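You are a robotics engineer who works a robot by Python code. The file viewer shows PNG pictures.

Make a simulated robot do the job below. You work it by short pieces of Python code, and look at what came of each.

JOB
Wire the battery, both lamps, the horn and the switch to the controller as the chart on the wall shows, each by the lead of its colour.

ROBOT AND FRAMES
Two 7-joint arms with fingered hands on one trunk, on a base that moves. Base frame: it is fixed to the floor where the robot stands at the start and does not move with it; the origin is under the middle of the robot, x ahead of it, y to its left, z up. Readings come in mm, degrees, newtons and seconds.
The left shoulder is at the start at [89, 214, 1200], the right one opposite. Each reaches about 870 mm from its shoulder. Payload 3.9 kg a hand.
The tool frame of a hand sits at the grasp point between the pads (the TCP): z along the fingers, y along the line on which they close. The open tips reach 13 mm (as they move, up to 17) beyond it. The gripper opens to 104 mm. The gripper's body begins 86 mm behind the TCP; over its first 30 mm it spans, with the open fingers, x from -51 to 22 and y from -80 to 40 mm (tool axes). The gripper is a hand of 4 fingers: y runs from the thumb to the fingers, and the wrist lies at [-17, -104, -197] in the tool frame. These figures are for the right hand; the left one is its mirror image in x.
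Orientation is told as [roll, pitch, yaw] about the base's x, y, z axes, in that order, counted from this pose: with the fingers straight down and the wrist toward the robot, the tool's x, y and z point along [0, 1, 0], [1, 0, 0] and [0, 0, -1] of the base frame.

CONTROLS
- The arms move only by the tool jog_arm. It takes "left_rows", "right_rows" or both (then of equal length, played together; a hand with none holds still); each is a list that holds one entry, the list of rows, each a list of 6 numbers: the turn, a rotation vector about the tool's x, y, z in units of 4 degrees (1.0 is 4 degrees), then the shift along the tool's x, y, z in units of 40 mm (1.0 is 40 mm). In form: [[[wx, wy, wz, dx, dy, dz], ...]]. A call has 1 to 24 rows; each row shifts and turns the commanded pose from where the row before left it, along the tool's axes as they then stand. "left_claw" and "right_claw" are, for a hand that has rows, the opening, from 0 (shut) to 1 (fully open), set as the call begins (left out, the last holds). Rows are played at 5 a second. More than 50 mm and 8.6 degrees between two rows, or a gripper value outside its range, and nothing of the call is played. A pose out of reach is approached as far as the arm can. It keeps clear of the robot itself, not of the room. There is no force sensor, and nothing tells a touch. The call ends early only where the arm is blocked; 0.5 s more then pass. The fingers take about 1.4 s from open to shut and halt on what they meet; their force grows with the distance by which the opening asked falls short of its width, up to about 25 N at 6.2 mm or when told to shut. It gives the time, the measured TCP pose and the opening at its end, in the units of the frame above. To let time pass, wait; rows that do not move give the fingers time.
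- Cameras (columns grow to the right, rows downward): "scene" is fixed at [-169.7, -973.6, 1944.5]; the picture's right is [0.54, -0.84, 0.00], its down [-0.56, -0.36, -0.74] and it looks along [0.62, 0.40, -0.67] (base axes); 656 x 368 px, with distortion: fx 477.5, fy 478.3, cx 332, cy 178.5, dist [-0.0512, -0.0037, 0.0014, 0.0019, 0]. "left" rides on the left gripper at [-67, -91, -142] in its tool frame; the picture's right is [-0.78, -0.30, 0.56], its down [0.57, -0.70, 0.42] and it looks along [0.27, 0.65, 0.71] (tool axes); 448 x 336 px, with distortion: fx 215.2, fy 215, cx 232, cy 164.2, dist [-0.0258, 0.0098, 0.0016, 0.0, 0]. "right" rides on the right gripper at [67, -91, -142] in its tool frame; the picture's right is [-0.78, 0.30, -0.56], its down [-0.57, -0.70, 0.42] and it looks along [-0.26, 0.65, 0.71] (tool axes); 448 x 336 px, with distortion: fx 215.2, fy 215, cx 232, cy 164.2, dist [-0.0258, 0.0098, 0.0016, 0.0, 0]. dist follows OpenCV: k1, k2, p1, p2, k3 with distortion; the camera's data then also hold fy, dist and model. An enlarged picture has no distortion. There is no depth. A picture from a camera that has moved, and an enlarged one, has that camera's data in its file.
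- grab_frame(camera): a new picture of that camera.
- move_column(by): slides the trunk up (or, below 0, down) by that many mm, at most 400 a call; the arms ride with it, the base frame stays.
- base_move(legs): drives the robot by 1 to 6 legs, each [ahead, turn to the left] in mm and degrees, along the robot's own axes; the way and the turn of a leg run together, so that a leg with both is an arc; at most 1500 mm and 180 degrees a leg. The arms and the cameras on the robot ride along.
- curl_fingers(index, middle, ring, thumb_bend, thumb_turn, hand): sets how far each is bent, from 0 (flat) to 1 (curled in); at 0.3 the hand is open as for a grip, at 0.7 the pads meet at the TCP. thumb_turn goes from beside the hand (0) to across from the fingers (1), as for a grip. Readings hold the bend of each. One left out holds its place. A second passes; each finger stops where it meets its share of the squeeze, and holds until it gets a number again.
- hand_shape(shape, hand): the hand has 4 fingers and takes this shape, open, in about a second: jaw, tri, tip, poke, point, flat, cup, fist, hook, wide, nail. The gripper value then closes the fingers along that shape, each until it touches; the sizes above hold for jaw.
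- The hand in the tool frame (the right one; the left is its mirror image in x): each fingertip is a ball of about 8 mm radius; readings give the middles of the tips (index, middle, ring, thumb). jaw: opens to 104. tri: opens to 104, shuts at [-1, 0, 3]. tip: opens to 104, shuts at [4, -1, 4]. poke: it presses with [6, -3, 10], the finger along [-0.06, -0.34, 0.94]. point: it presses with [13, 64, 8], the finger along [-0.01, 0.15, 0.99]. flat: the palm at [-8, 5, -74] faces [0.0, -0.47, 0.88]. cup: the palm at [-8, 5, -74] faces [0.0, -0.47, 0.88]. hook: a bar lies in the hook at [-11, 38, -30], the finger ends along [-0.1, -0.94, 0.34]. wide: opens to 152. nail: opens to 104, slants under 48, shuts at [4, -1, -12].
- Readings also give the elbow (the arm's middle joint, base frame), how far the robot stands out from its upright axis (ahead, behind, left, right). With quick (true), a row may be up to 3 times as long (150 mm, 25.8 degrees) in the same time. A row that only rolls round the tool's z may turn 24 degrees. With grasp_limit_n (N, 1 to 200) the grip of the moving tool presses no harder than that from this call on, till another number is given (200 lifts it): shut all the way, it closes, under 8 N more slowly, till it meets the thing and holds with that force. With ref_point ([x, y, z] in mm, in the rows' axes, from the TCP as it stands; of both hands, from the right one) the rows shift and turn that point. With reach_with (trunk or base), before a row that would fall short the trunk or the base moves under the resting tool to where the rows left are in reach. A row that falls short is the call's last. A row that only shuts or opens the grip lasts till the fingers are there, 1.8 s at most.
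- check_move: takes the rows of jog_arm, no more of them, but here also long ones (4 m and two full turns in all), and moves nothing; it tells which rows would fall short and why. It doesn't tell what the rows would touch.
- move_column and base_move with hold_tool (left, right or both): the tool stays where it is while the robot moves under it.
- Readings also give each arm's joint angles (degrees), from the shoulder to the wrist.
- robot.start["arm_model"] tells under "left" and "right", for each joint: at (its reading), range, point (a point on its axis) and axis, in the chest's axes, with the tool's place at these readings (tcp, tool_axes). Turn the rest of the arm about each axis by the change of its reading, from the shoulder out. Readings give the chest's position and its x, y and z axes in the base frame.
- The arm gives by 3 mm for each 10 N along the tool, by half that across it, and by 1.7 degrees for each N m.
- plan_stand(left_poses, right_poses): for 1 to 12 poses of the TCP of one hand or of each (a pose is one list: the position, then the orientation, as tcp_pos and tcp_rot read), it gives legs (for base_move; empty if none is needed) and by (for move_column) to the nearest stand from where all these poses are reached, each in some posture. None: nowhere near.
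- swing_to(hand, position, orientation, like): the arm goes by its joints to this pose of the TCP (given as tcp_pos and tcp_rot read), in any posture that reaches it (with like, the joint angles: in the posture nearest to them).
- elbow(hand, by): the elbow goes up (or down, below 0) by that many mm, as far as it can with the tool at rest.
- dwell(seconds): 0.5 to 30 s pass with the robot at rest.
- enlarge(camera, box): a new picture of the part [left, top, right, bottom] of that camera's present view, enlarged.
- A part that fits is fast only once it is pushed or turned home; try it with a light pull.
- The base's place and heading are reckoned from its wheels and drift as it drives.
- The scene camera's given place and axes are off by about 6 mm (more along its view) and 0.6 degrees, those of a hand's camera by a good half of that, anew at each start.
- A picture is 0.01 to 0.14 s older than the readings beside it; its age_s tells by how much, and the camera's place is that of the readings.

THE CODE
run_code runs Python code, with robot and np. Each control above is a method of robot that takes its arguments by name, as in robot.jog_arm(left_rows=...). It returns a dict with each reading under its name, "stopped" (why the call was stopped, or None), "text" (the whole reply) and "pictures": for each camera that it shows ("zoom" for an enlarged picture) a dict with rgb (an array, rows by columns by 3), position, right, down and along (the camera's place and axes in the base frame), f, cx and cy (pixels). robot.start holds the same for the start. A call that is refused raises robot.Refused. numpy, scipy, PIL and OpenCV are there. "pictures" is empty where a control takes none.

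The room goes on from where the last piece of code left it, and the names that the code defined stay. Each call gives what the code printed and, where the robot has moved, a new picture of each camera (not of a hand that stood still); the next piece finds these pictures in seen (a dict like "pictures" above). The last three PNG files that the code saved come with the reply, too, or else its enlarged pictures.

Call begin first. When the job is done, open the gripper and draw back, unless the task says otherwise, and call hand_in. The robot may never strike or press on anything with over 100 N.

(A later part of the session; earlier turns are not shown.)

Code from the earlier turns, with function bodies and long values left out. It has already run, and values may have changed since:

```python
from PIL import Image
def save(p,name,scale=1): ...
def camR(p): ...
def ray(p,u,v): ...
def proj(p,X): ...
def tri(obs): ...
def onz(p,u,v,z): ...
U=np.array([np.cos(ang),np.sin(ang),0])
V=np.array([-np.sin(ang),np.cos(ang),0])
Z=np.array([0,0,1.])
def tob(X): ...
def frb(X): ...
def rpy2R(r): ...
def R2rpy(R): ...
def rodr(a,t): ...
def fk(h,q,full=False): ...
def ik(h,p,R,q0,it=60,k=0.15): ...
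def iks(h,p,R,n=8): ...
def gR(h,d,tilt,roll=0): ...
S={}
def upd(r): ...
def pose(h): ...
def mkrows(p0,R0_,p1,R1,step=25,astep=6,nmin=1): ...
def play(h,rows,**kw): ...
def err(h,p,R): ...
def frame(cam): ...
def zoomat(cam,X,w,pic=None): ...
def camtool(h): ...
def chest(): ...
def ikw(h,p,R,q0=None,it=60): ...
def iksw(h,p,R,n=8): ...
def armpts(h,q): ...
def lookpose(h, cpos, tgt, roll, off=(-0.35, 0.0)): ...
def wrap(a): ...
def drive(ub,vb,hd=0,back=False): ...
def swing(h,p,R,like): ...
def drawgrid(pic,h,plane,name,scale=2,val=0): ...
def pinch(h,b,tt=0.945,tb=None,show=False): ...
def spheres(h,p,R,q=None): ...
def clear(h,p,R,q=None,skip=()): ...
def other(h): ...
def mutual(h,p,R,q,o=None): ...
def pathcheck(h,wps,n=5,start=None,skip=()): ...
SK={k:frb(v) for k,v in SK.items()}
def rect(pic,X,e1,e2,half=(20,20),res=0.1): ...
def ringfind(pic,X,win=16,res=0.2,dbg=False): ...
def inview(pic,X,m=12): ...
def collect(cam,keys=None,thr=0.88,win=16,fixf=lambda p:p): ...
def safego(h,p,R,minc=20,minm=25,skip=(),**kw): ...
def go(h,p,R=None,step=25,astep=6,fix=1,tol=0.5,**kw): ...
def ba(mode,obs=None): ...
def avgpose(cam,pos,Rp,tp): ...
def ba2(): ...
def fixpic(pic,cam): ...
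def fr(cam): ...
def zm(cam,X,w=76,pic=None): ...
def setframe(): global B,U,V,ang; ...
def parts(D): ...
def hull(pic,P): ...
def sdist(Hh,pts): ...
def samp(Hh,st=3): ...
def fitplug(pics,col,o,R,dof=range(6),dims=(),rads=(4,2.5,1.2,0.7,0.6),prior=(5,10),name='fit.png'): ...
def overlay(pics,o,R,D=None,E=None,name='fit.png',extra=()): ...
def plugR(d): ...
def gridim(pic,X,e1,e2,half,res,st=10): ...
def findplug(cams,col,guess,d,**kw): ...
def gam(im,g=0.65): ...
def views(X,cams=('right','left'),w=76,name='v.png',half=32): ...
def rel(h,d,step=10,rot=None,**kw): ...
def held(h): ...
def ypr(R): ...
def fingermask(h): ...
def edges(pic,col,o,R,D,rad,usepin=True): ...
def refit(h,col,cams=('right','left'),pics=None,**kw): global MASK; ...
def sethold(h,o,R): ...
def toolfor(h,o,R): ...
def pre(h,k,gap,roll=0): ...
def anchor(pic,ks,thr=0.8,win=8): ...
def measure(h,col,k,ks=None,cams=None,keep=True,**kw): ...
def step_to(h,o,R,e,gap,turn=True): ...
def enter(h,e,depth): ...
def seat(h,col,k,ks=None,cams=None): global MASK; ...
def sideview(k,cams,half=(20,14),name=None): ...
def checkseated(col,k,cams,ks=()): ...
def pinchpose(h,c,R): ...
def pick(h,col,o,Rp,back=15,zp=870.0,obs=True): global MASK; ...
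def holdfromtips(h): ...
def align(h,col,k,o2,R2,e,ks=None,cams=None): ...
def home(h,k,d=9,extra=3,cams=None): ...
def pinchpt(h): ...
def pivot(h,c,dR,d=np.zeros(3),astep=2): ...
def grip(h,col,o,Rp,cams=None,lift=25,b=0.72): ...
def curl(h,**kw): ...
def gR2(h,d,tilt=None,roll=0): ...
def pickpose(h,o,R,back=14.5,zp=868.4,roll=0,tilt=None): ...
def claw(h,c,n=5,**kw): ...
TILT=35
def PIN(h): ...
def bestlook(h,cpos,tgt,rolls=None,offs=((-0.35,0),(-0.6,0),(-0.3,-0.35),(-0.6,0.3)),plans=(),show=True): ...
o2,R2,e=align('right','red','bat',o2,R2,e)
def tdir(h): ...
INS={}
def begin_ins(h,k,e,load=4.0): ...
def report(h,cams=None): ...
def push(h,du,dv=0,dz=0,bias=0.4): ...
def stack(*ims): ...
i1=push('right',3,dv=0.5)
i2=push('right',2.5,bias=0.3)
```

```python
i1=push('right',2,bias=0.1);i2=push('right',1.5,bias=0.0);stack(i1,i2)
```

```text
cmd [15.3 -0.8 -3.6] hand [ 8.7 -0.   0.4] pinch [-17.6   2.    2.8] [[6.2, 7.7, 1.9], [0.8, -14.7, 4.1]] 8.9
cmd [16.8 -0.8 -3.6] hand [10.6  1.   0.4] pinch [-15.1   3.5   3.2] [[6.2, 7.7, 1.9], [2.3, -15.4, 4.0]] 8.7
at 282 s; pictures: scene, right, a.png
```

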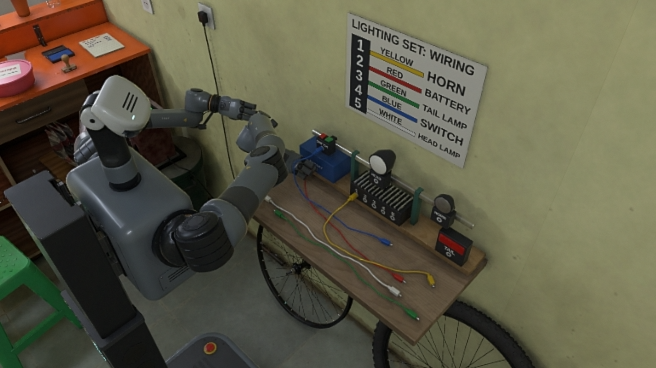

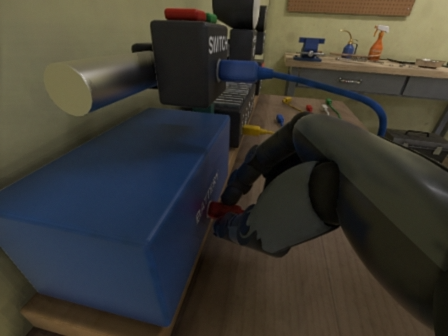

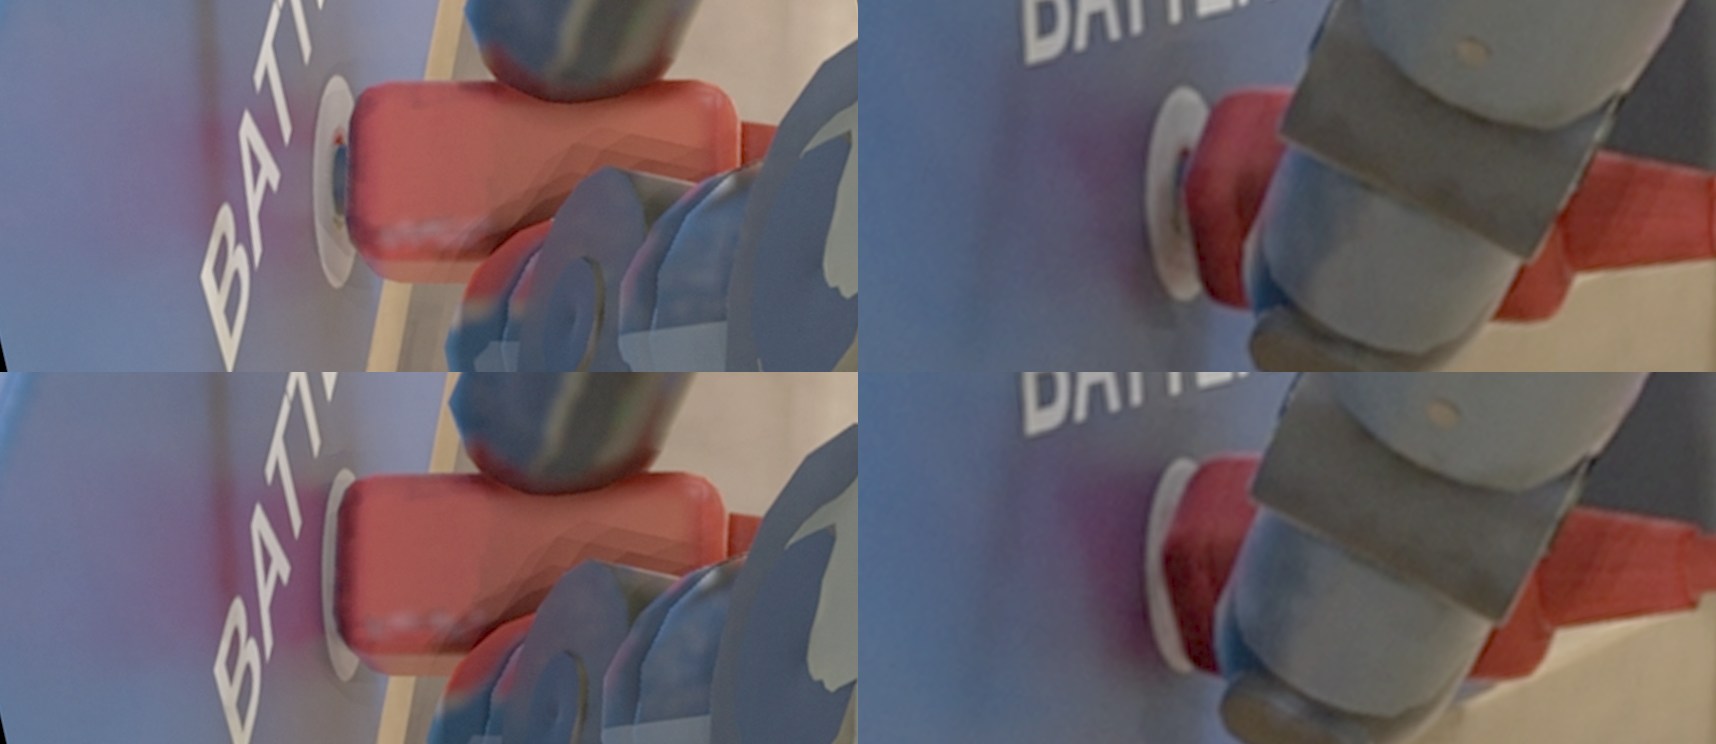

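```python
def unload(h,pull=0.5):
    d=(pose(h)[0]-INS['p0'])-INS['cmd']-U*pull;INS['cmd']=INS['cmd']+d;rel(h,d,step=2);return report(h)
i1=push('right',1.5,bias=0.0);i2=unload('right')
pinch('right',0.635,tb=0.62,show=True);t=tdir('right')
rel('right',-20*t-6*U,step=6);rel('right',-45*U+15*V,step=15)
stack(i1,i2,sideview('bat',('right','left'),half=(30,13)))
```

```text
cmd [18.3 -0.8 -3.6] hand [9.9 1.2 1.1] pinch [-16.5   3.4   4. ] [[6.2, 7.7, 1.9], [1.3, -14.7, 3.2]] 8.7
cmd [9.4 1.2 1.1] hand [9.9 1.3 3.3] pinch [-16.    4.3   5.9] [[6.2, 7.7, 1.9], [1.9, -16.6, 3.7]] 9.0
right [0.63, 0.93, 0.95, 0.63, 0.97] [7.6, 17.8, 3.9] [5.8, -20.1, 4.0] 22.3
at 288 s; pictures: scene, right, a.png
```

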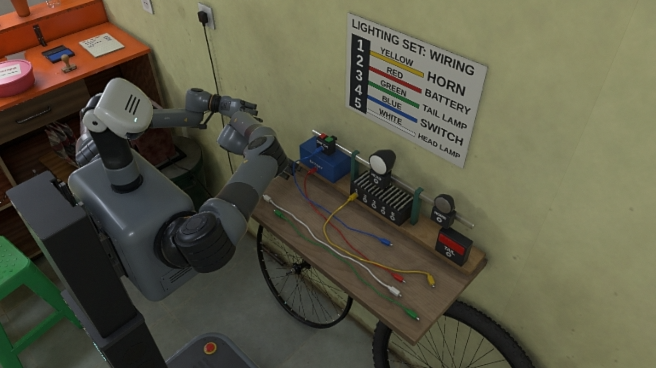

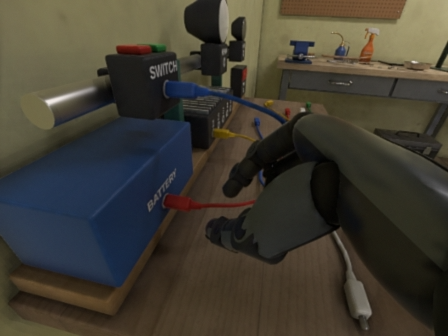

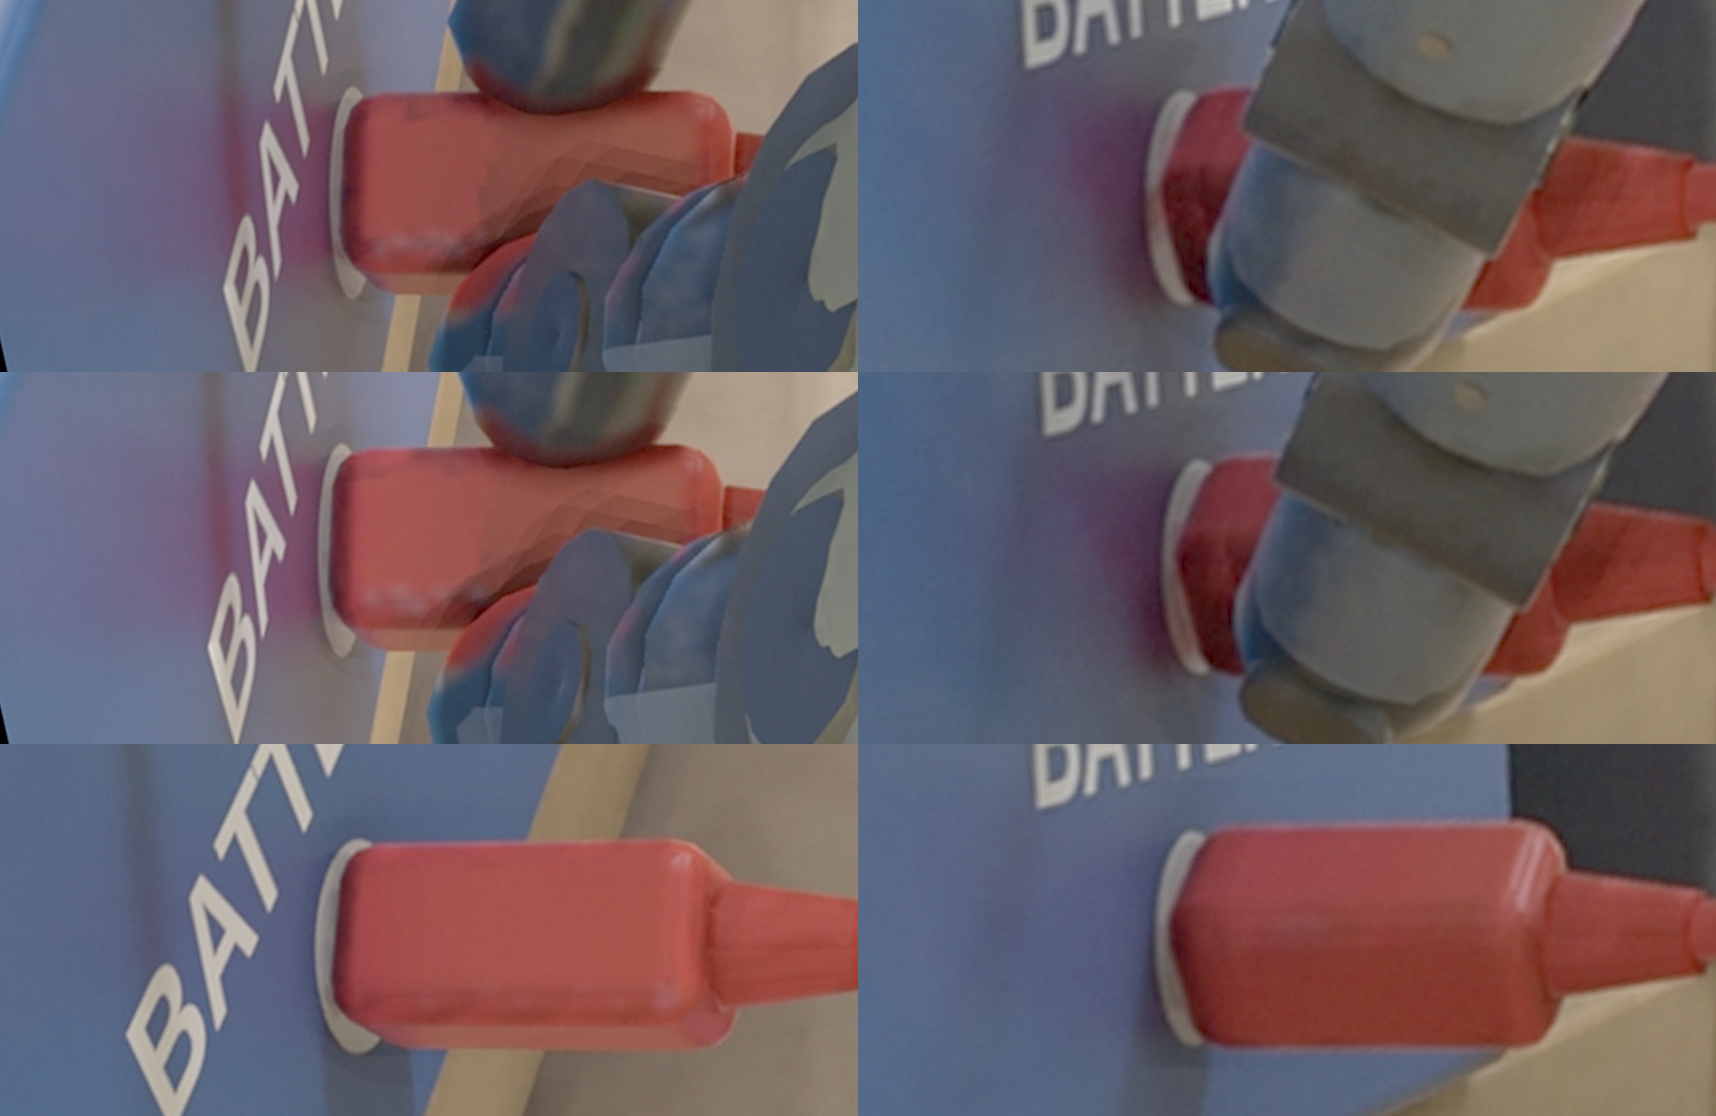

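```python
p,R=pose('right');W=[(frb([690,-75,960]),gR('right',U+0.2*V,TILT,-8)),(frb([640,-120,980]),gR('right',U+2.5*V,TILT)),(frb([632,-205,940]),gR('right',V,TILT))]
for c in pathcheck('right',W):print(c)
for w in W: safego('right',*w,step=25)
print(S['right_joint angles'])
pinch('right',0.635,tt=0.942,show=True)
o,Rp=findplug(['right'],'green',(632,-157),V)
z=zoomat('scene',frb([720,-480,870]),170);save(z,'a.png',1.5)
```

```text
{'err': 0.0, 'marg': 10, 'clear': (66.9, 0, 0), 'mut': 97.3, 'q': array([ 125.,    7., -112.,   85.,  -90.,   92.,    3.])}
{'err': 0.0, 'marg': 10, 'clear': (98.2, 0, 0), 'mut': 162.6, 'q': array([ 116.,   55., -105.,  134., -132.,   62.,  -23.])}
{'err': 0.0, 'marg': 5, 'clear': (75.3, 0, 4), 'mut': 282.0, 'q': array([  70.,   88.,  -80.,  136., -131.,   33.,  -78.])}
[118.6, 77.4, -128.1, 138.6, -151.5, 27.9, -41.6]
right [0.63, 0.93, 0.95, 0.63, 0.96] [7.6, 17.8, 3.9] [6.3, -18.6, 3.6] 21.2
green front [ 635.5 -141.4  865.2] ypr [90.2  0.   0. ] {'n': [(105, 48)], 'med': 0.2, 'inl': 1.0}
at 295 s; pictures: scene, right, fit.png, a.png
```

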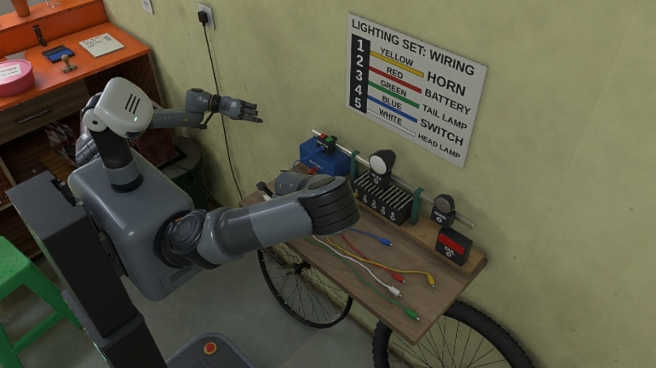

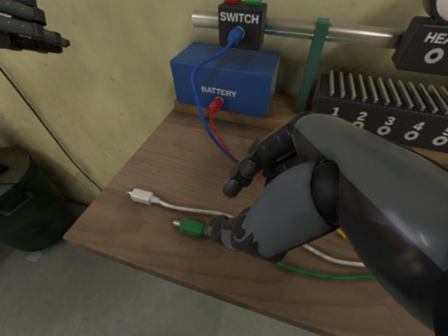

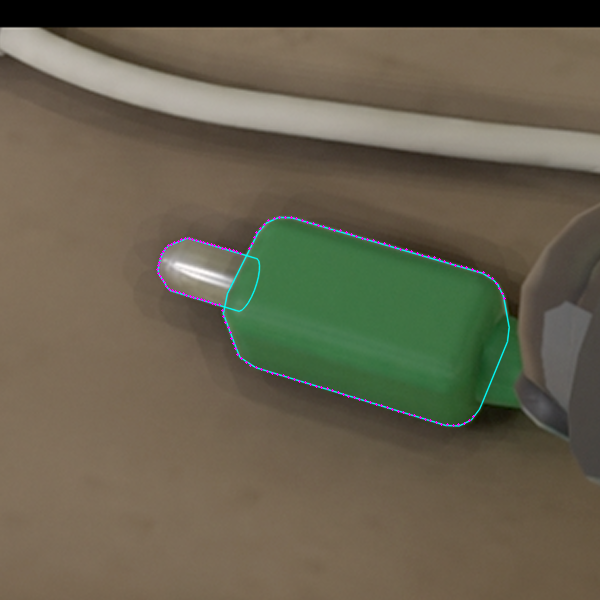

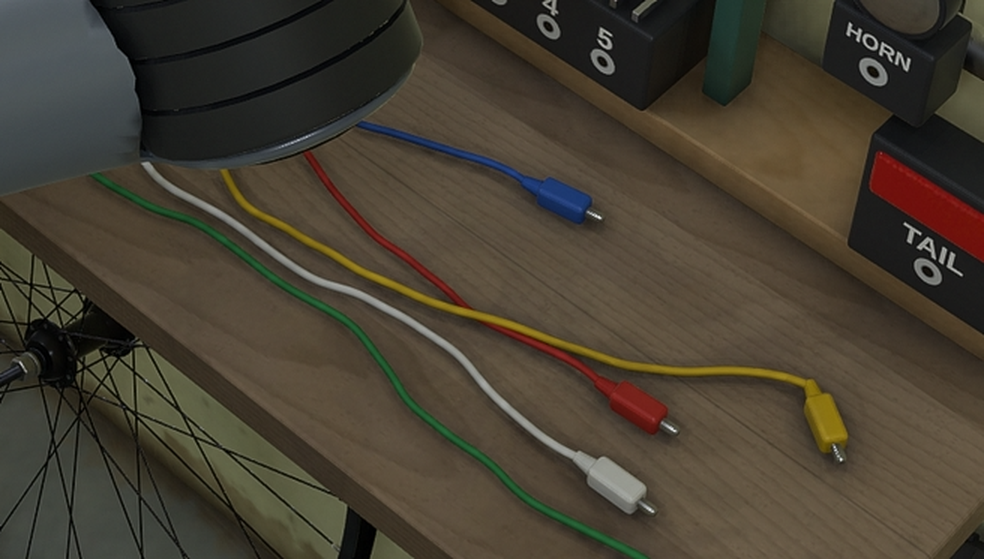

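```python
def topmap(pic,c,half,z=861,res=0.15,st=10,name='a.png'):
    gridim(pic,frb([c[0],c[1],z]),-V,-U,half,res,st).save(name)
z=zm('right',frb([645,-160,862]),130);topmap(z,(635.5,-158),(65,45))
```

```text
at 295 s; pictures: a.png
```

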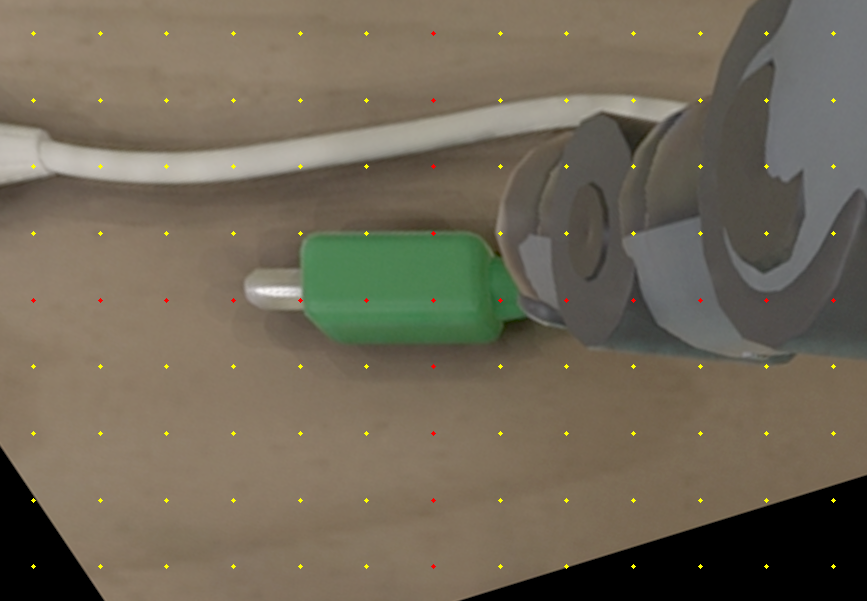

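```python
pl=bestlook('left',frb([640,200,985]),frb([640,-150,875]),offs=((-0.35,0),(-0.5,0)));print(safego('left',*pl))
pinch('right',0.642,tb=0.638,tt=0.938,show=True)
o,Rp=pick('right','green',o,Rp,back=16.5,zp=870.0);_=views(o-Rp[:,0]*10,name='a.png');print(S['right_joint angles'])
```

```text
look left (80, (-0.35, 0), 117.2, 197.0, 46, 19)
True
right [0.64, 0.93, 0.95, 0.63, 0.96] [8.0, 17.0, 4.5] [8.4, -19.5, 2.9] 19.8
[{'err': 0.0, 'marg': 7, 'clear': (33.9, 0, 4), 'mut': 171.7, 'q': array([  50.,   74.,  -64.,  132., -141.,   43.,  -80.])}, {'err': 0.0, 'marg': 13, 'clear': (3.9, 0, 4), 'mut': 173.9, 'q': array([  29.,   66.,  -48.,  129., -143.,   45.,  -94.])}]
refit [ 635.4 -141.9  865.2] [90.3  0.   0. ] {'n': [(48, 66)], 'med': 0.17, 'inl': 1.0} move [ -0.2  -0.5 -12.5]
down [-0.2  1.4 -0.1]
[89.5, 67.7, -107.6, 131.7, -161.0, 37.6, -42.3]
at 301 s; pictures: scene, right, left, fit.png, a.png
```

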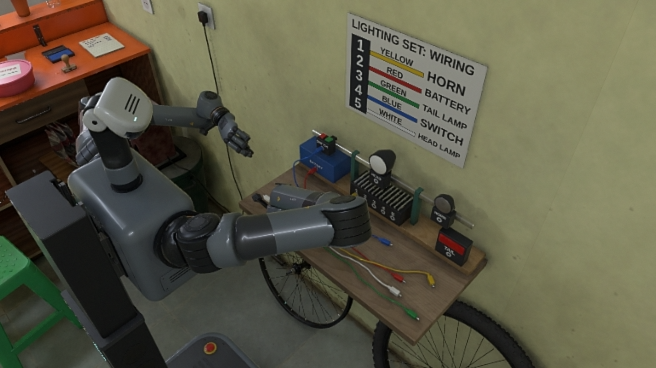

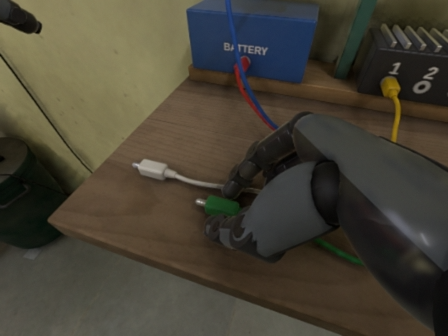

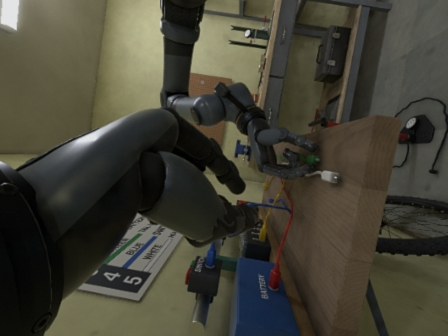

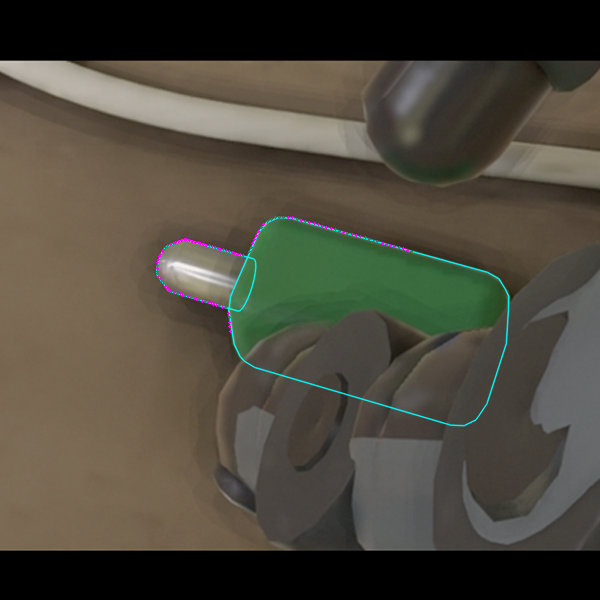

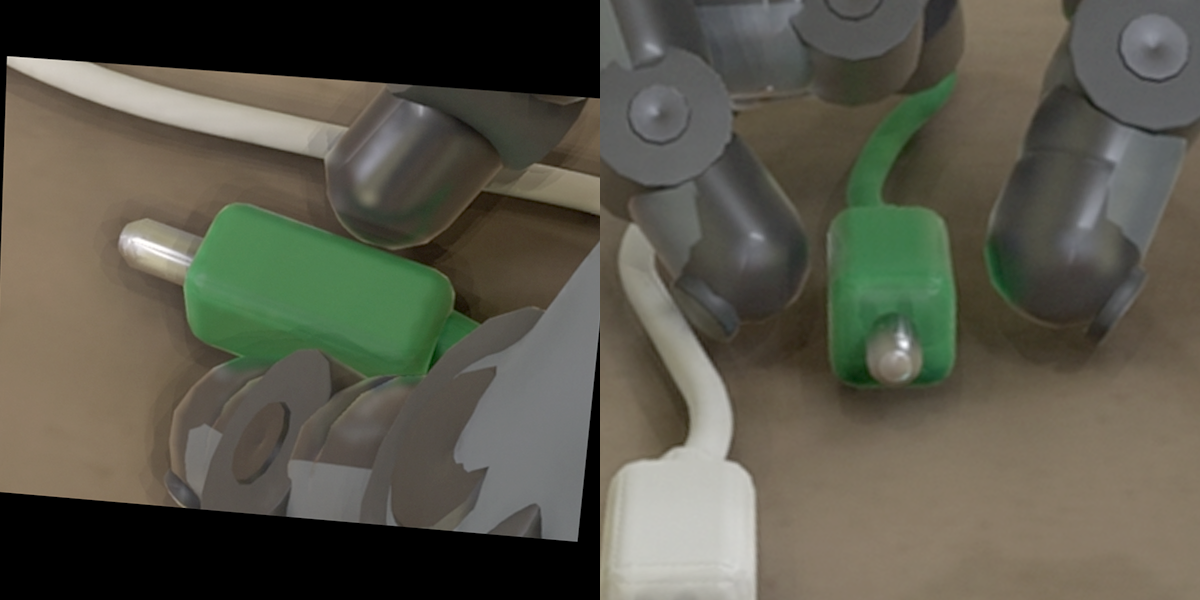

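```python
rel('right',0.9*U-0.7*V);pinch('right',0.8,tt=0.938,show=True);_=views(o-Rp[:,0]*10,name='b.png')
sethold('right',o,Rp);holdfromtips('right');rel('right',25*Z,step=6);print(S['right_finger_gap'],S['right_fingertips'][::3])
_=views(held('right')[0]-Rp[:,0]*10,name='c.png')
w0=toolfor('right',frb([650,-190,960]),plugR(V+0.3*U));w1=toolfor('right',frb([710,-320,980]),plugR(U+0.8*V));w2=pre('right','c3',45);w2=(w2[0]+35*Z,w2[1]);w3=pre('right','c3',15);w4=pre('right','c3',-9)
cs=pathcheck('right',[w0,w1,w2,w3,w4])
for c in cs:print(c)
```

```text
right [0.69, 0.93, 0.95, 0.68, 0.98] [8.1, 11.9, 3.2] [6.8, -12.0, 3.3] 8.5
8.5 [[8.1, 11.9, 3.2], [6.0, -12.2, 3.2]]
{'err': 0.0, 'marg': 2, 'clear': (43.8, 0, 4), 'mut': 177.3, 'q': array([  60.,   84.,  -62.,  142., -137.,   56.,  -62.])}
{'err': 0.0, 'marg': 2, 'clear': (103.3, 0, 4), 'mut': 218.6, 'q': array([  56.,   91.,  -55.,  139., -136.,   76.,  -44.])}
{'err': 0.0, 'marg': 8, 'clear': (59.4, 3, 4), 'mut': 220.3, 'q': array([  95.,   64., -101.,  111., -125.,   92.,   -6.])}
{'err': 0.0, 'marg': 26, 'clear': (29.4, 3, 4), 'mut': 215.7, 'q': array([  97.,   57., -110.,  102., -123.,   84.,   -4.])}
{'err': 0.0, 'marg': 31, 'clear': (5.4, 3, 4), 'mut': 215.8, 'q': array([  97.,   55., -109.,   97., -123.,   83.,   -7.])}
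at 305 s; pictures: scene, right, b.png, c.png
```

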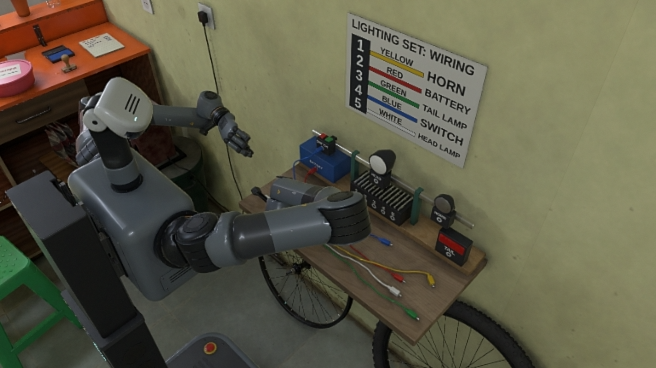

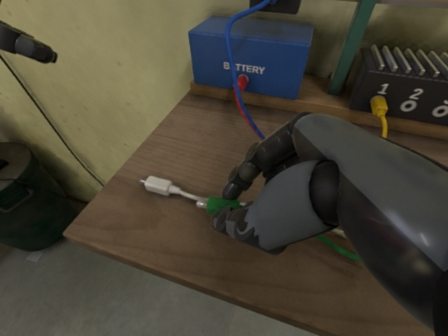

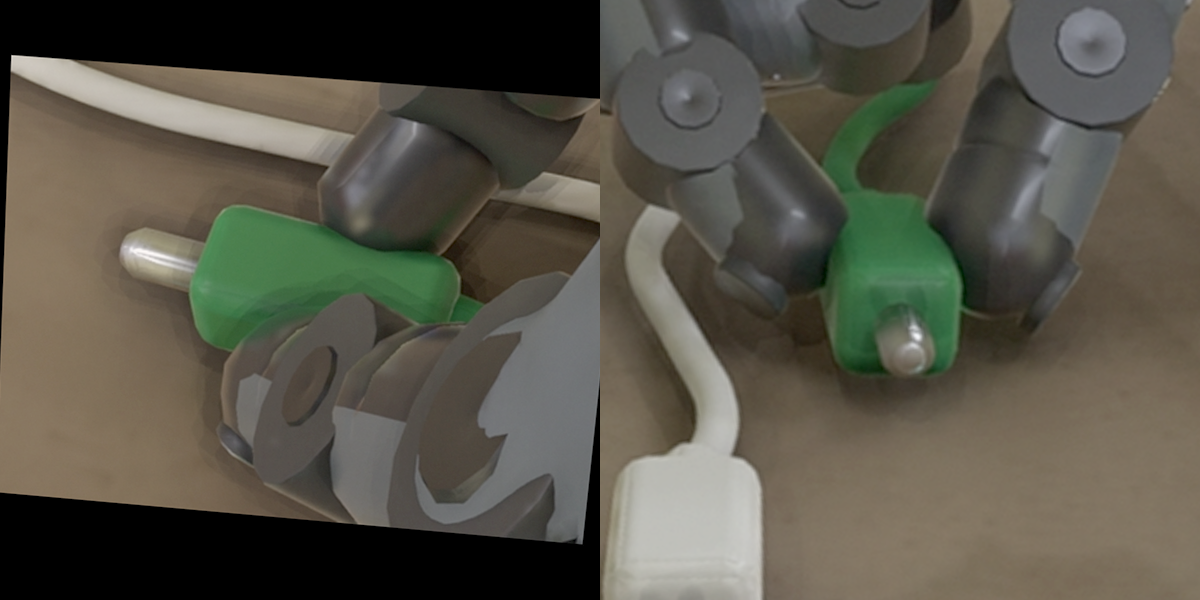

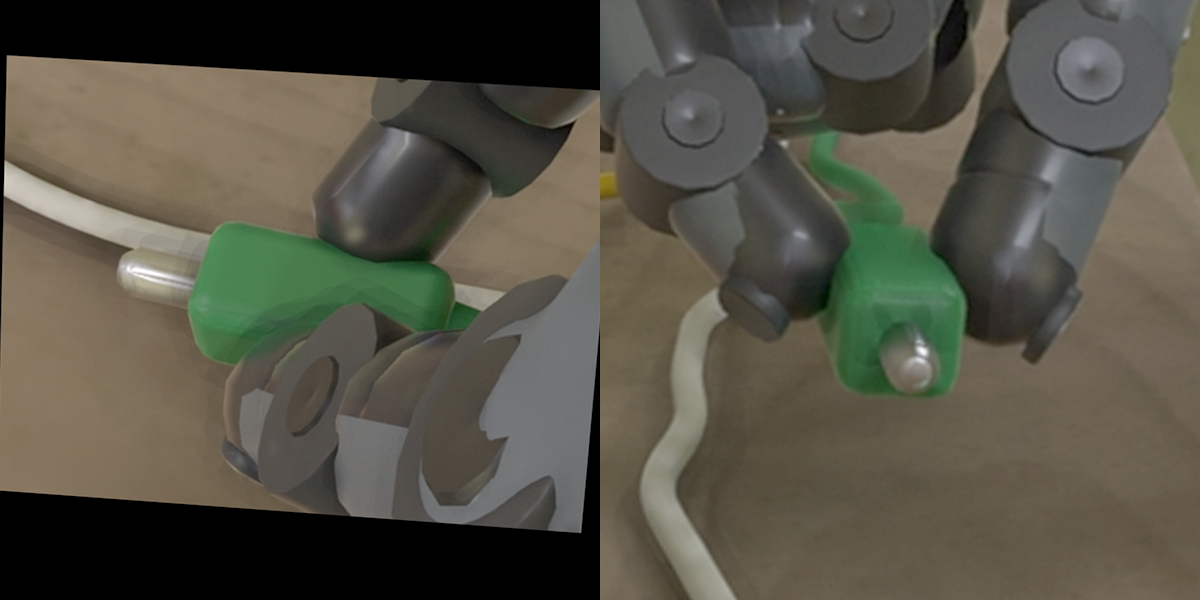

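```python
w0=toolfor('right',frb([675,-215,940]),plugR(V+0.5*U));w1=toolfor('right',frb([740,-330,965]),plugR(U+0.6*V))
cs=pathcheck('right',[w0,w1,w2,w3,w4]);print([(c['err'],c['marg']) for c in cs])
for w in (w0,w1,w2): go('right',*w,step=20,fix=0)
go('right',*w3,step=15,fix=0);print(S['right_joint angles'],S['right_finger_gap'])
pl=bestlook('left',frb([705,120,1005]),SK['c3'],rolls=range(60,130,20));print(tob(pl[0]),safego('left',*pl))
o2,R2,e=measure('right','green','c3',rads=(4,2.5,1.5,1,0.7,0.5))
```

```text
[(0.0, 4), (0.0, 5), (0.0, 14), (0.0, 27), (0.0, 31)]
[89.7, 59.0, -100.1, 103.2, -128.1, 89.1, -7.4] 8.5
look left (100, (-0.35, 0), 50.8, 147.6, 47, 20)
[ 775.9  -45.4 1034.6] True
right anchor [ 0.1 -1.1  0.7] left anchor [-0.9 -0.4  0.9] front [ 811.7 -365.5  902.2] shift [1.  0.2 1. ] ypr [ 6.9  1.8 -4.9] {'n': [(43, 63), (21, 26)], 'med': 0.14, 'inl': 0.98}
TIP-socket (u,v,z) [-16.4    2.91   0.15] gap 8.5
at 313 s; pictures: scene, right, left, fit.png
```

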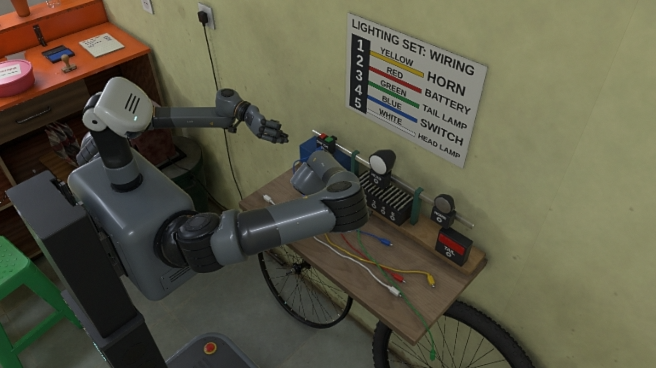

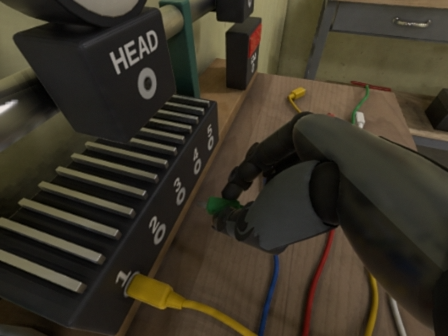

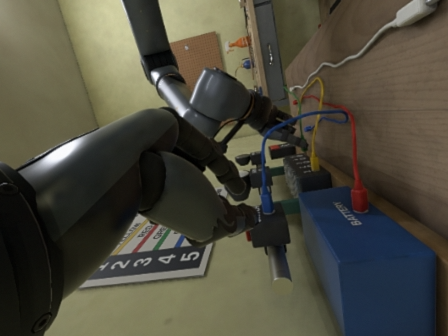

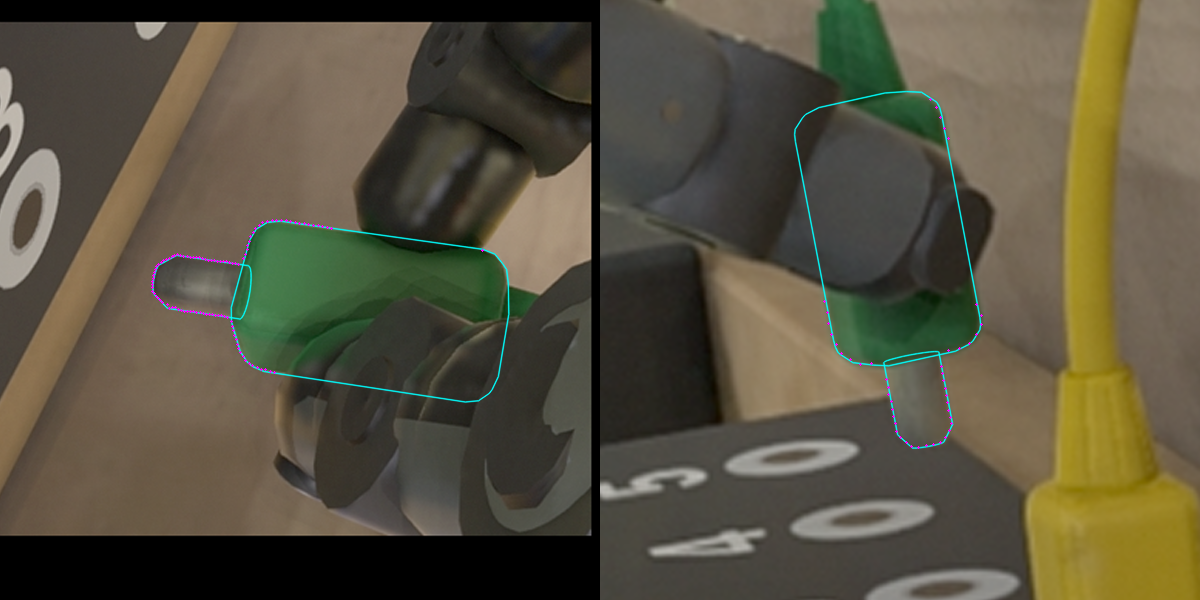

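```python
z=robot.enlarge(camera='scene',box=[320,250,500,368])['pictures']['zoom'];save(z,'a.png',1.6)
z2_=zm('right',frb([660,-620,860]),170);save(z2_,'b.png',2)
```

```text
at 313 s; pictures: a.png, b.png
```

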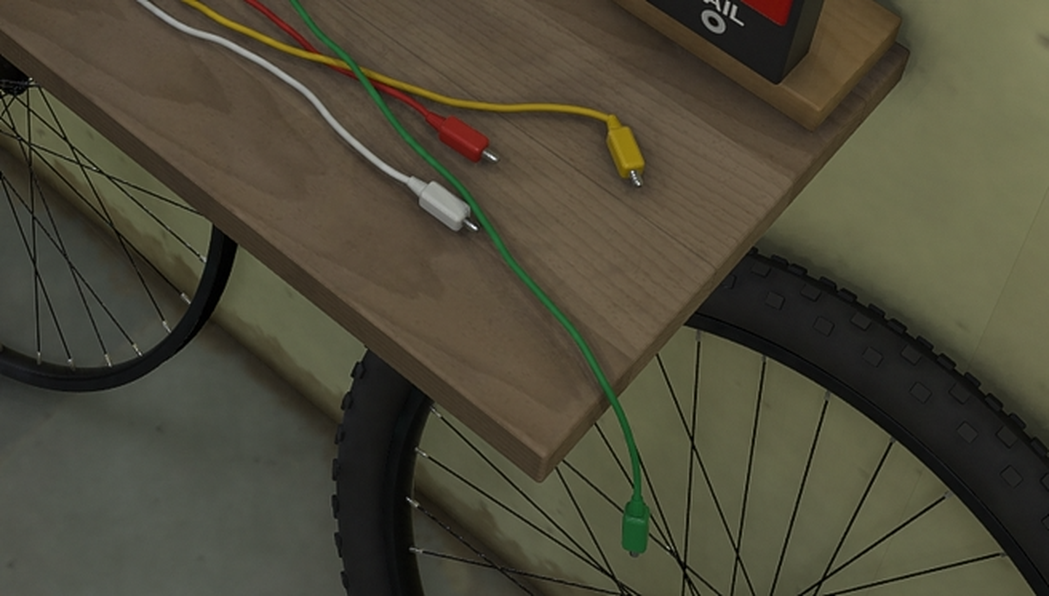

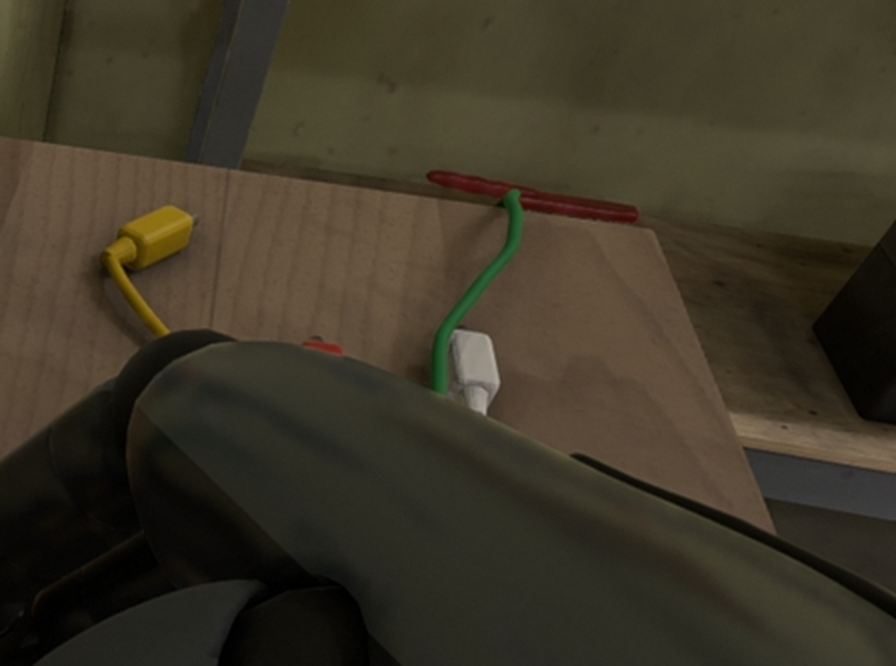

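```python
o2,R2,e=align('right','green','c3',o2,R2,e);print(S['right_joint angles'],tob(pinchpt('right')-SK['c3']))
```

```text
right anchor [ 0.1 -0.8  0.5] left anchor [-1.3 -0.6  1. ] front [ 820.2 -368.4  901.3] shift [-0.9  0.5 -0.8] ypr [ 0.8  0.3 -5.7] {'n': [(37, 64), (18, 23)], 'med': 0.22, 'inl': 0.96}
TIP-socket (u,v,z) [-7.82 -0.97 -0.5 ] gap 8.5
right anchor [-0.3 -0.1 -0. ] left anchor [-1.3 -0.4  0.2] front [ 822.9 -366.7  902.2] shift [-0.4  0.8 -1.5] ypr [ 1.9 -0.2 -4.7] {'n': [(35, 63), (16, 17)], 'med': 0.14, 'inl': 1.0}
TIP-socket (u,v,z) [-5.16  0.93  0.44] gap 8.5
[88.6, 54.6, -98.8, 97.2, -126.6, 92.7, -3.3] [-29.8   1.5   6.3]
at 317 s; pictures: scene, right, fit.png
```

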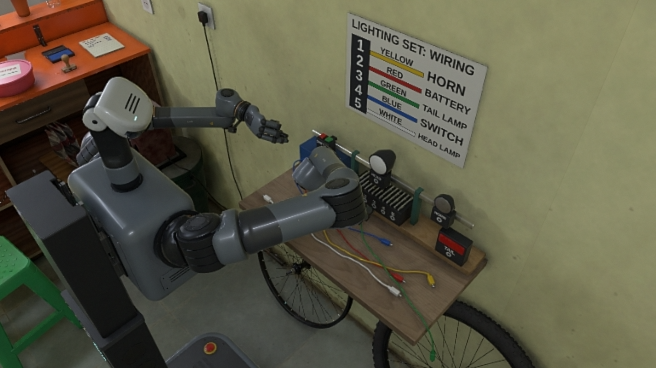

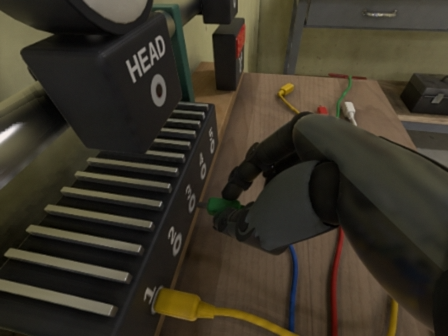

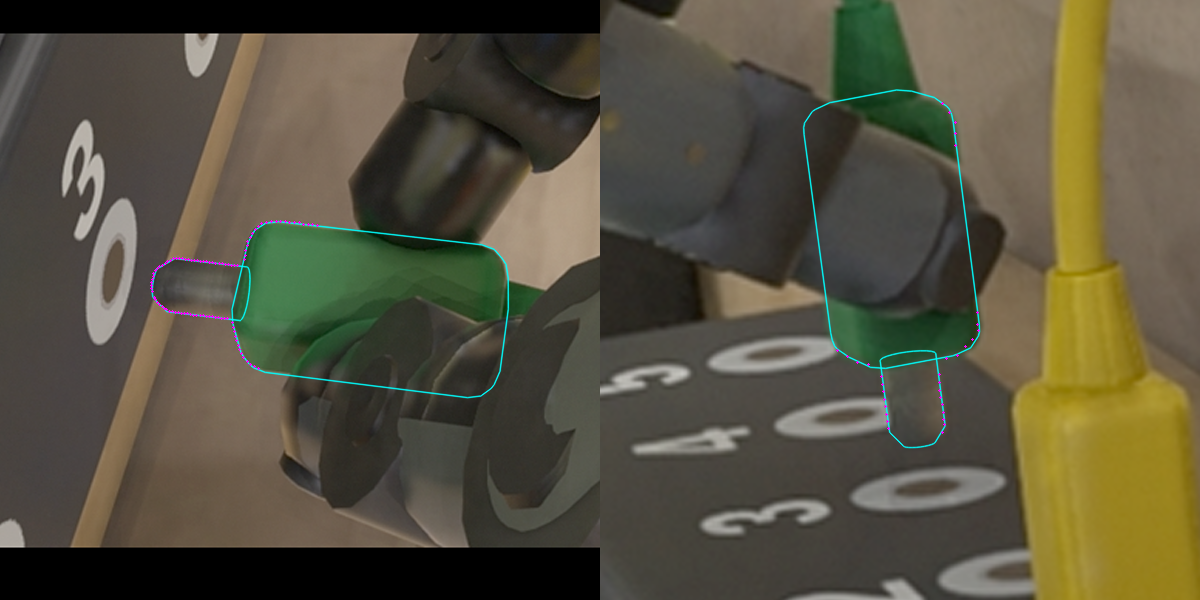

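```python
stack(begin_ins('right','c3',e*[1,0.8,0.8]))
```

```text
cmd [ 7.8 -0.1 -1.7] hand [ 3.4  0.5 -2.8] pinch [-21.5   1.4   2.6] [[8.1, 11.9, 3.2], [2.8, -11.7, 3.1]] 8.4
at 323 s; pictures: scene, right, a.png
```

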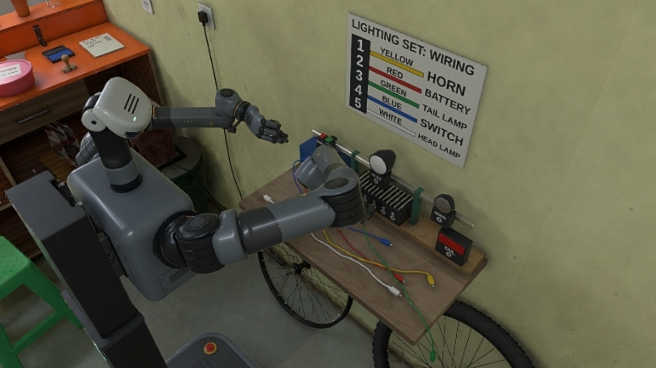

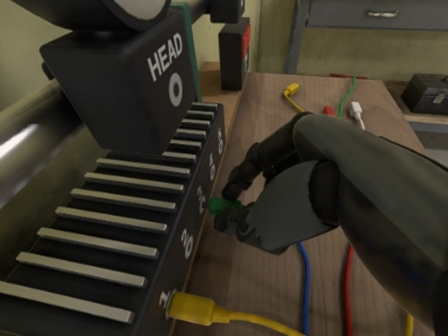

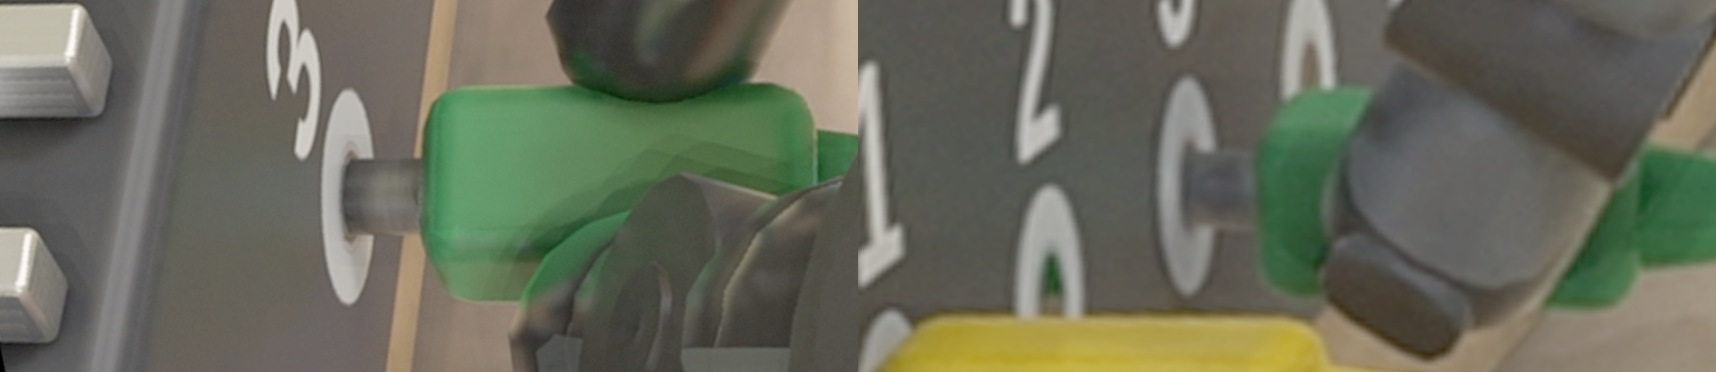

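```python
i1=push('right',3,bias=0.1);i2=push('right',2.5,bias=0.25);i3=push('right',2,bias=0.1);stack(i1,i2,i3)
```

```text
cmd [10.8 -0.2 -2. ] hand [ 5.6  0.2 -2.5] pinch [-19.4   1.1   2.9] [[8.1, 11.9, 3.2], [2.8, -11.7, 3.1]] 8.4
cmd [13.3 -0.2 -2.6] hand [ 7.1  1.6 -2.1] pinch [-18.6   2.3   3.7] [[7.5, 12.4, 1.8], [2.8, -11.7, 3.1]] 8.4
cmd [15.3 -0.2 -2.8] hand [ 9.1  1.1 -3.3] pinch [-17.2   1.6   2.4] [[7.5, 12.4, 1.8], [1.7, -11.0, 2.5]] 8.4
at 326 s; pictures: scene, right, a.png
```

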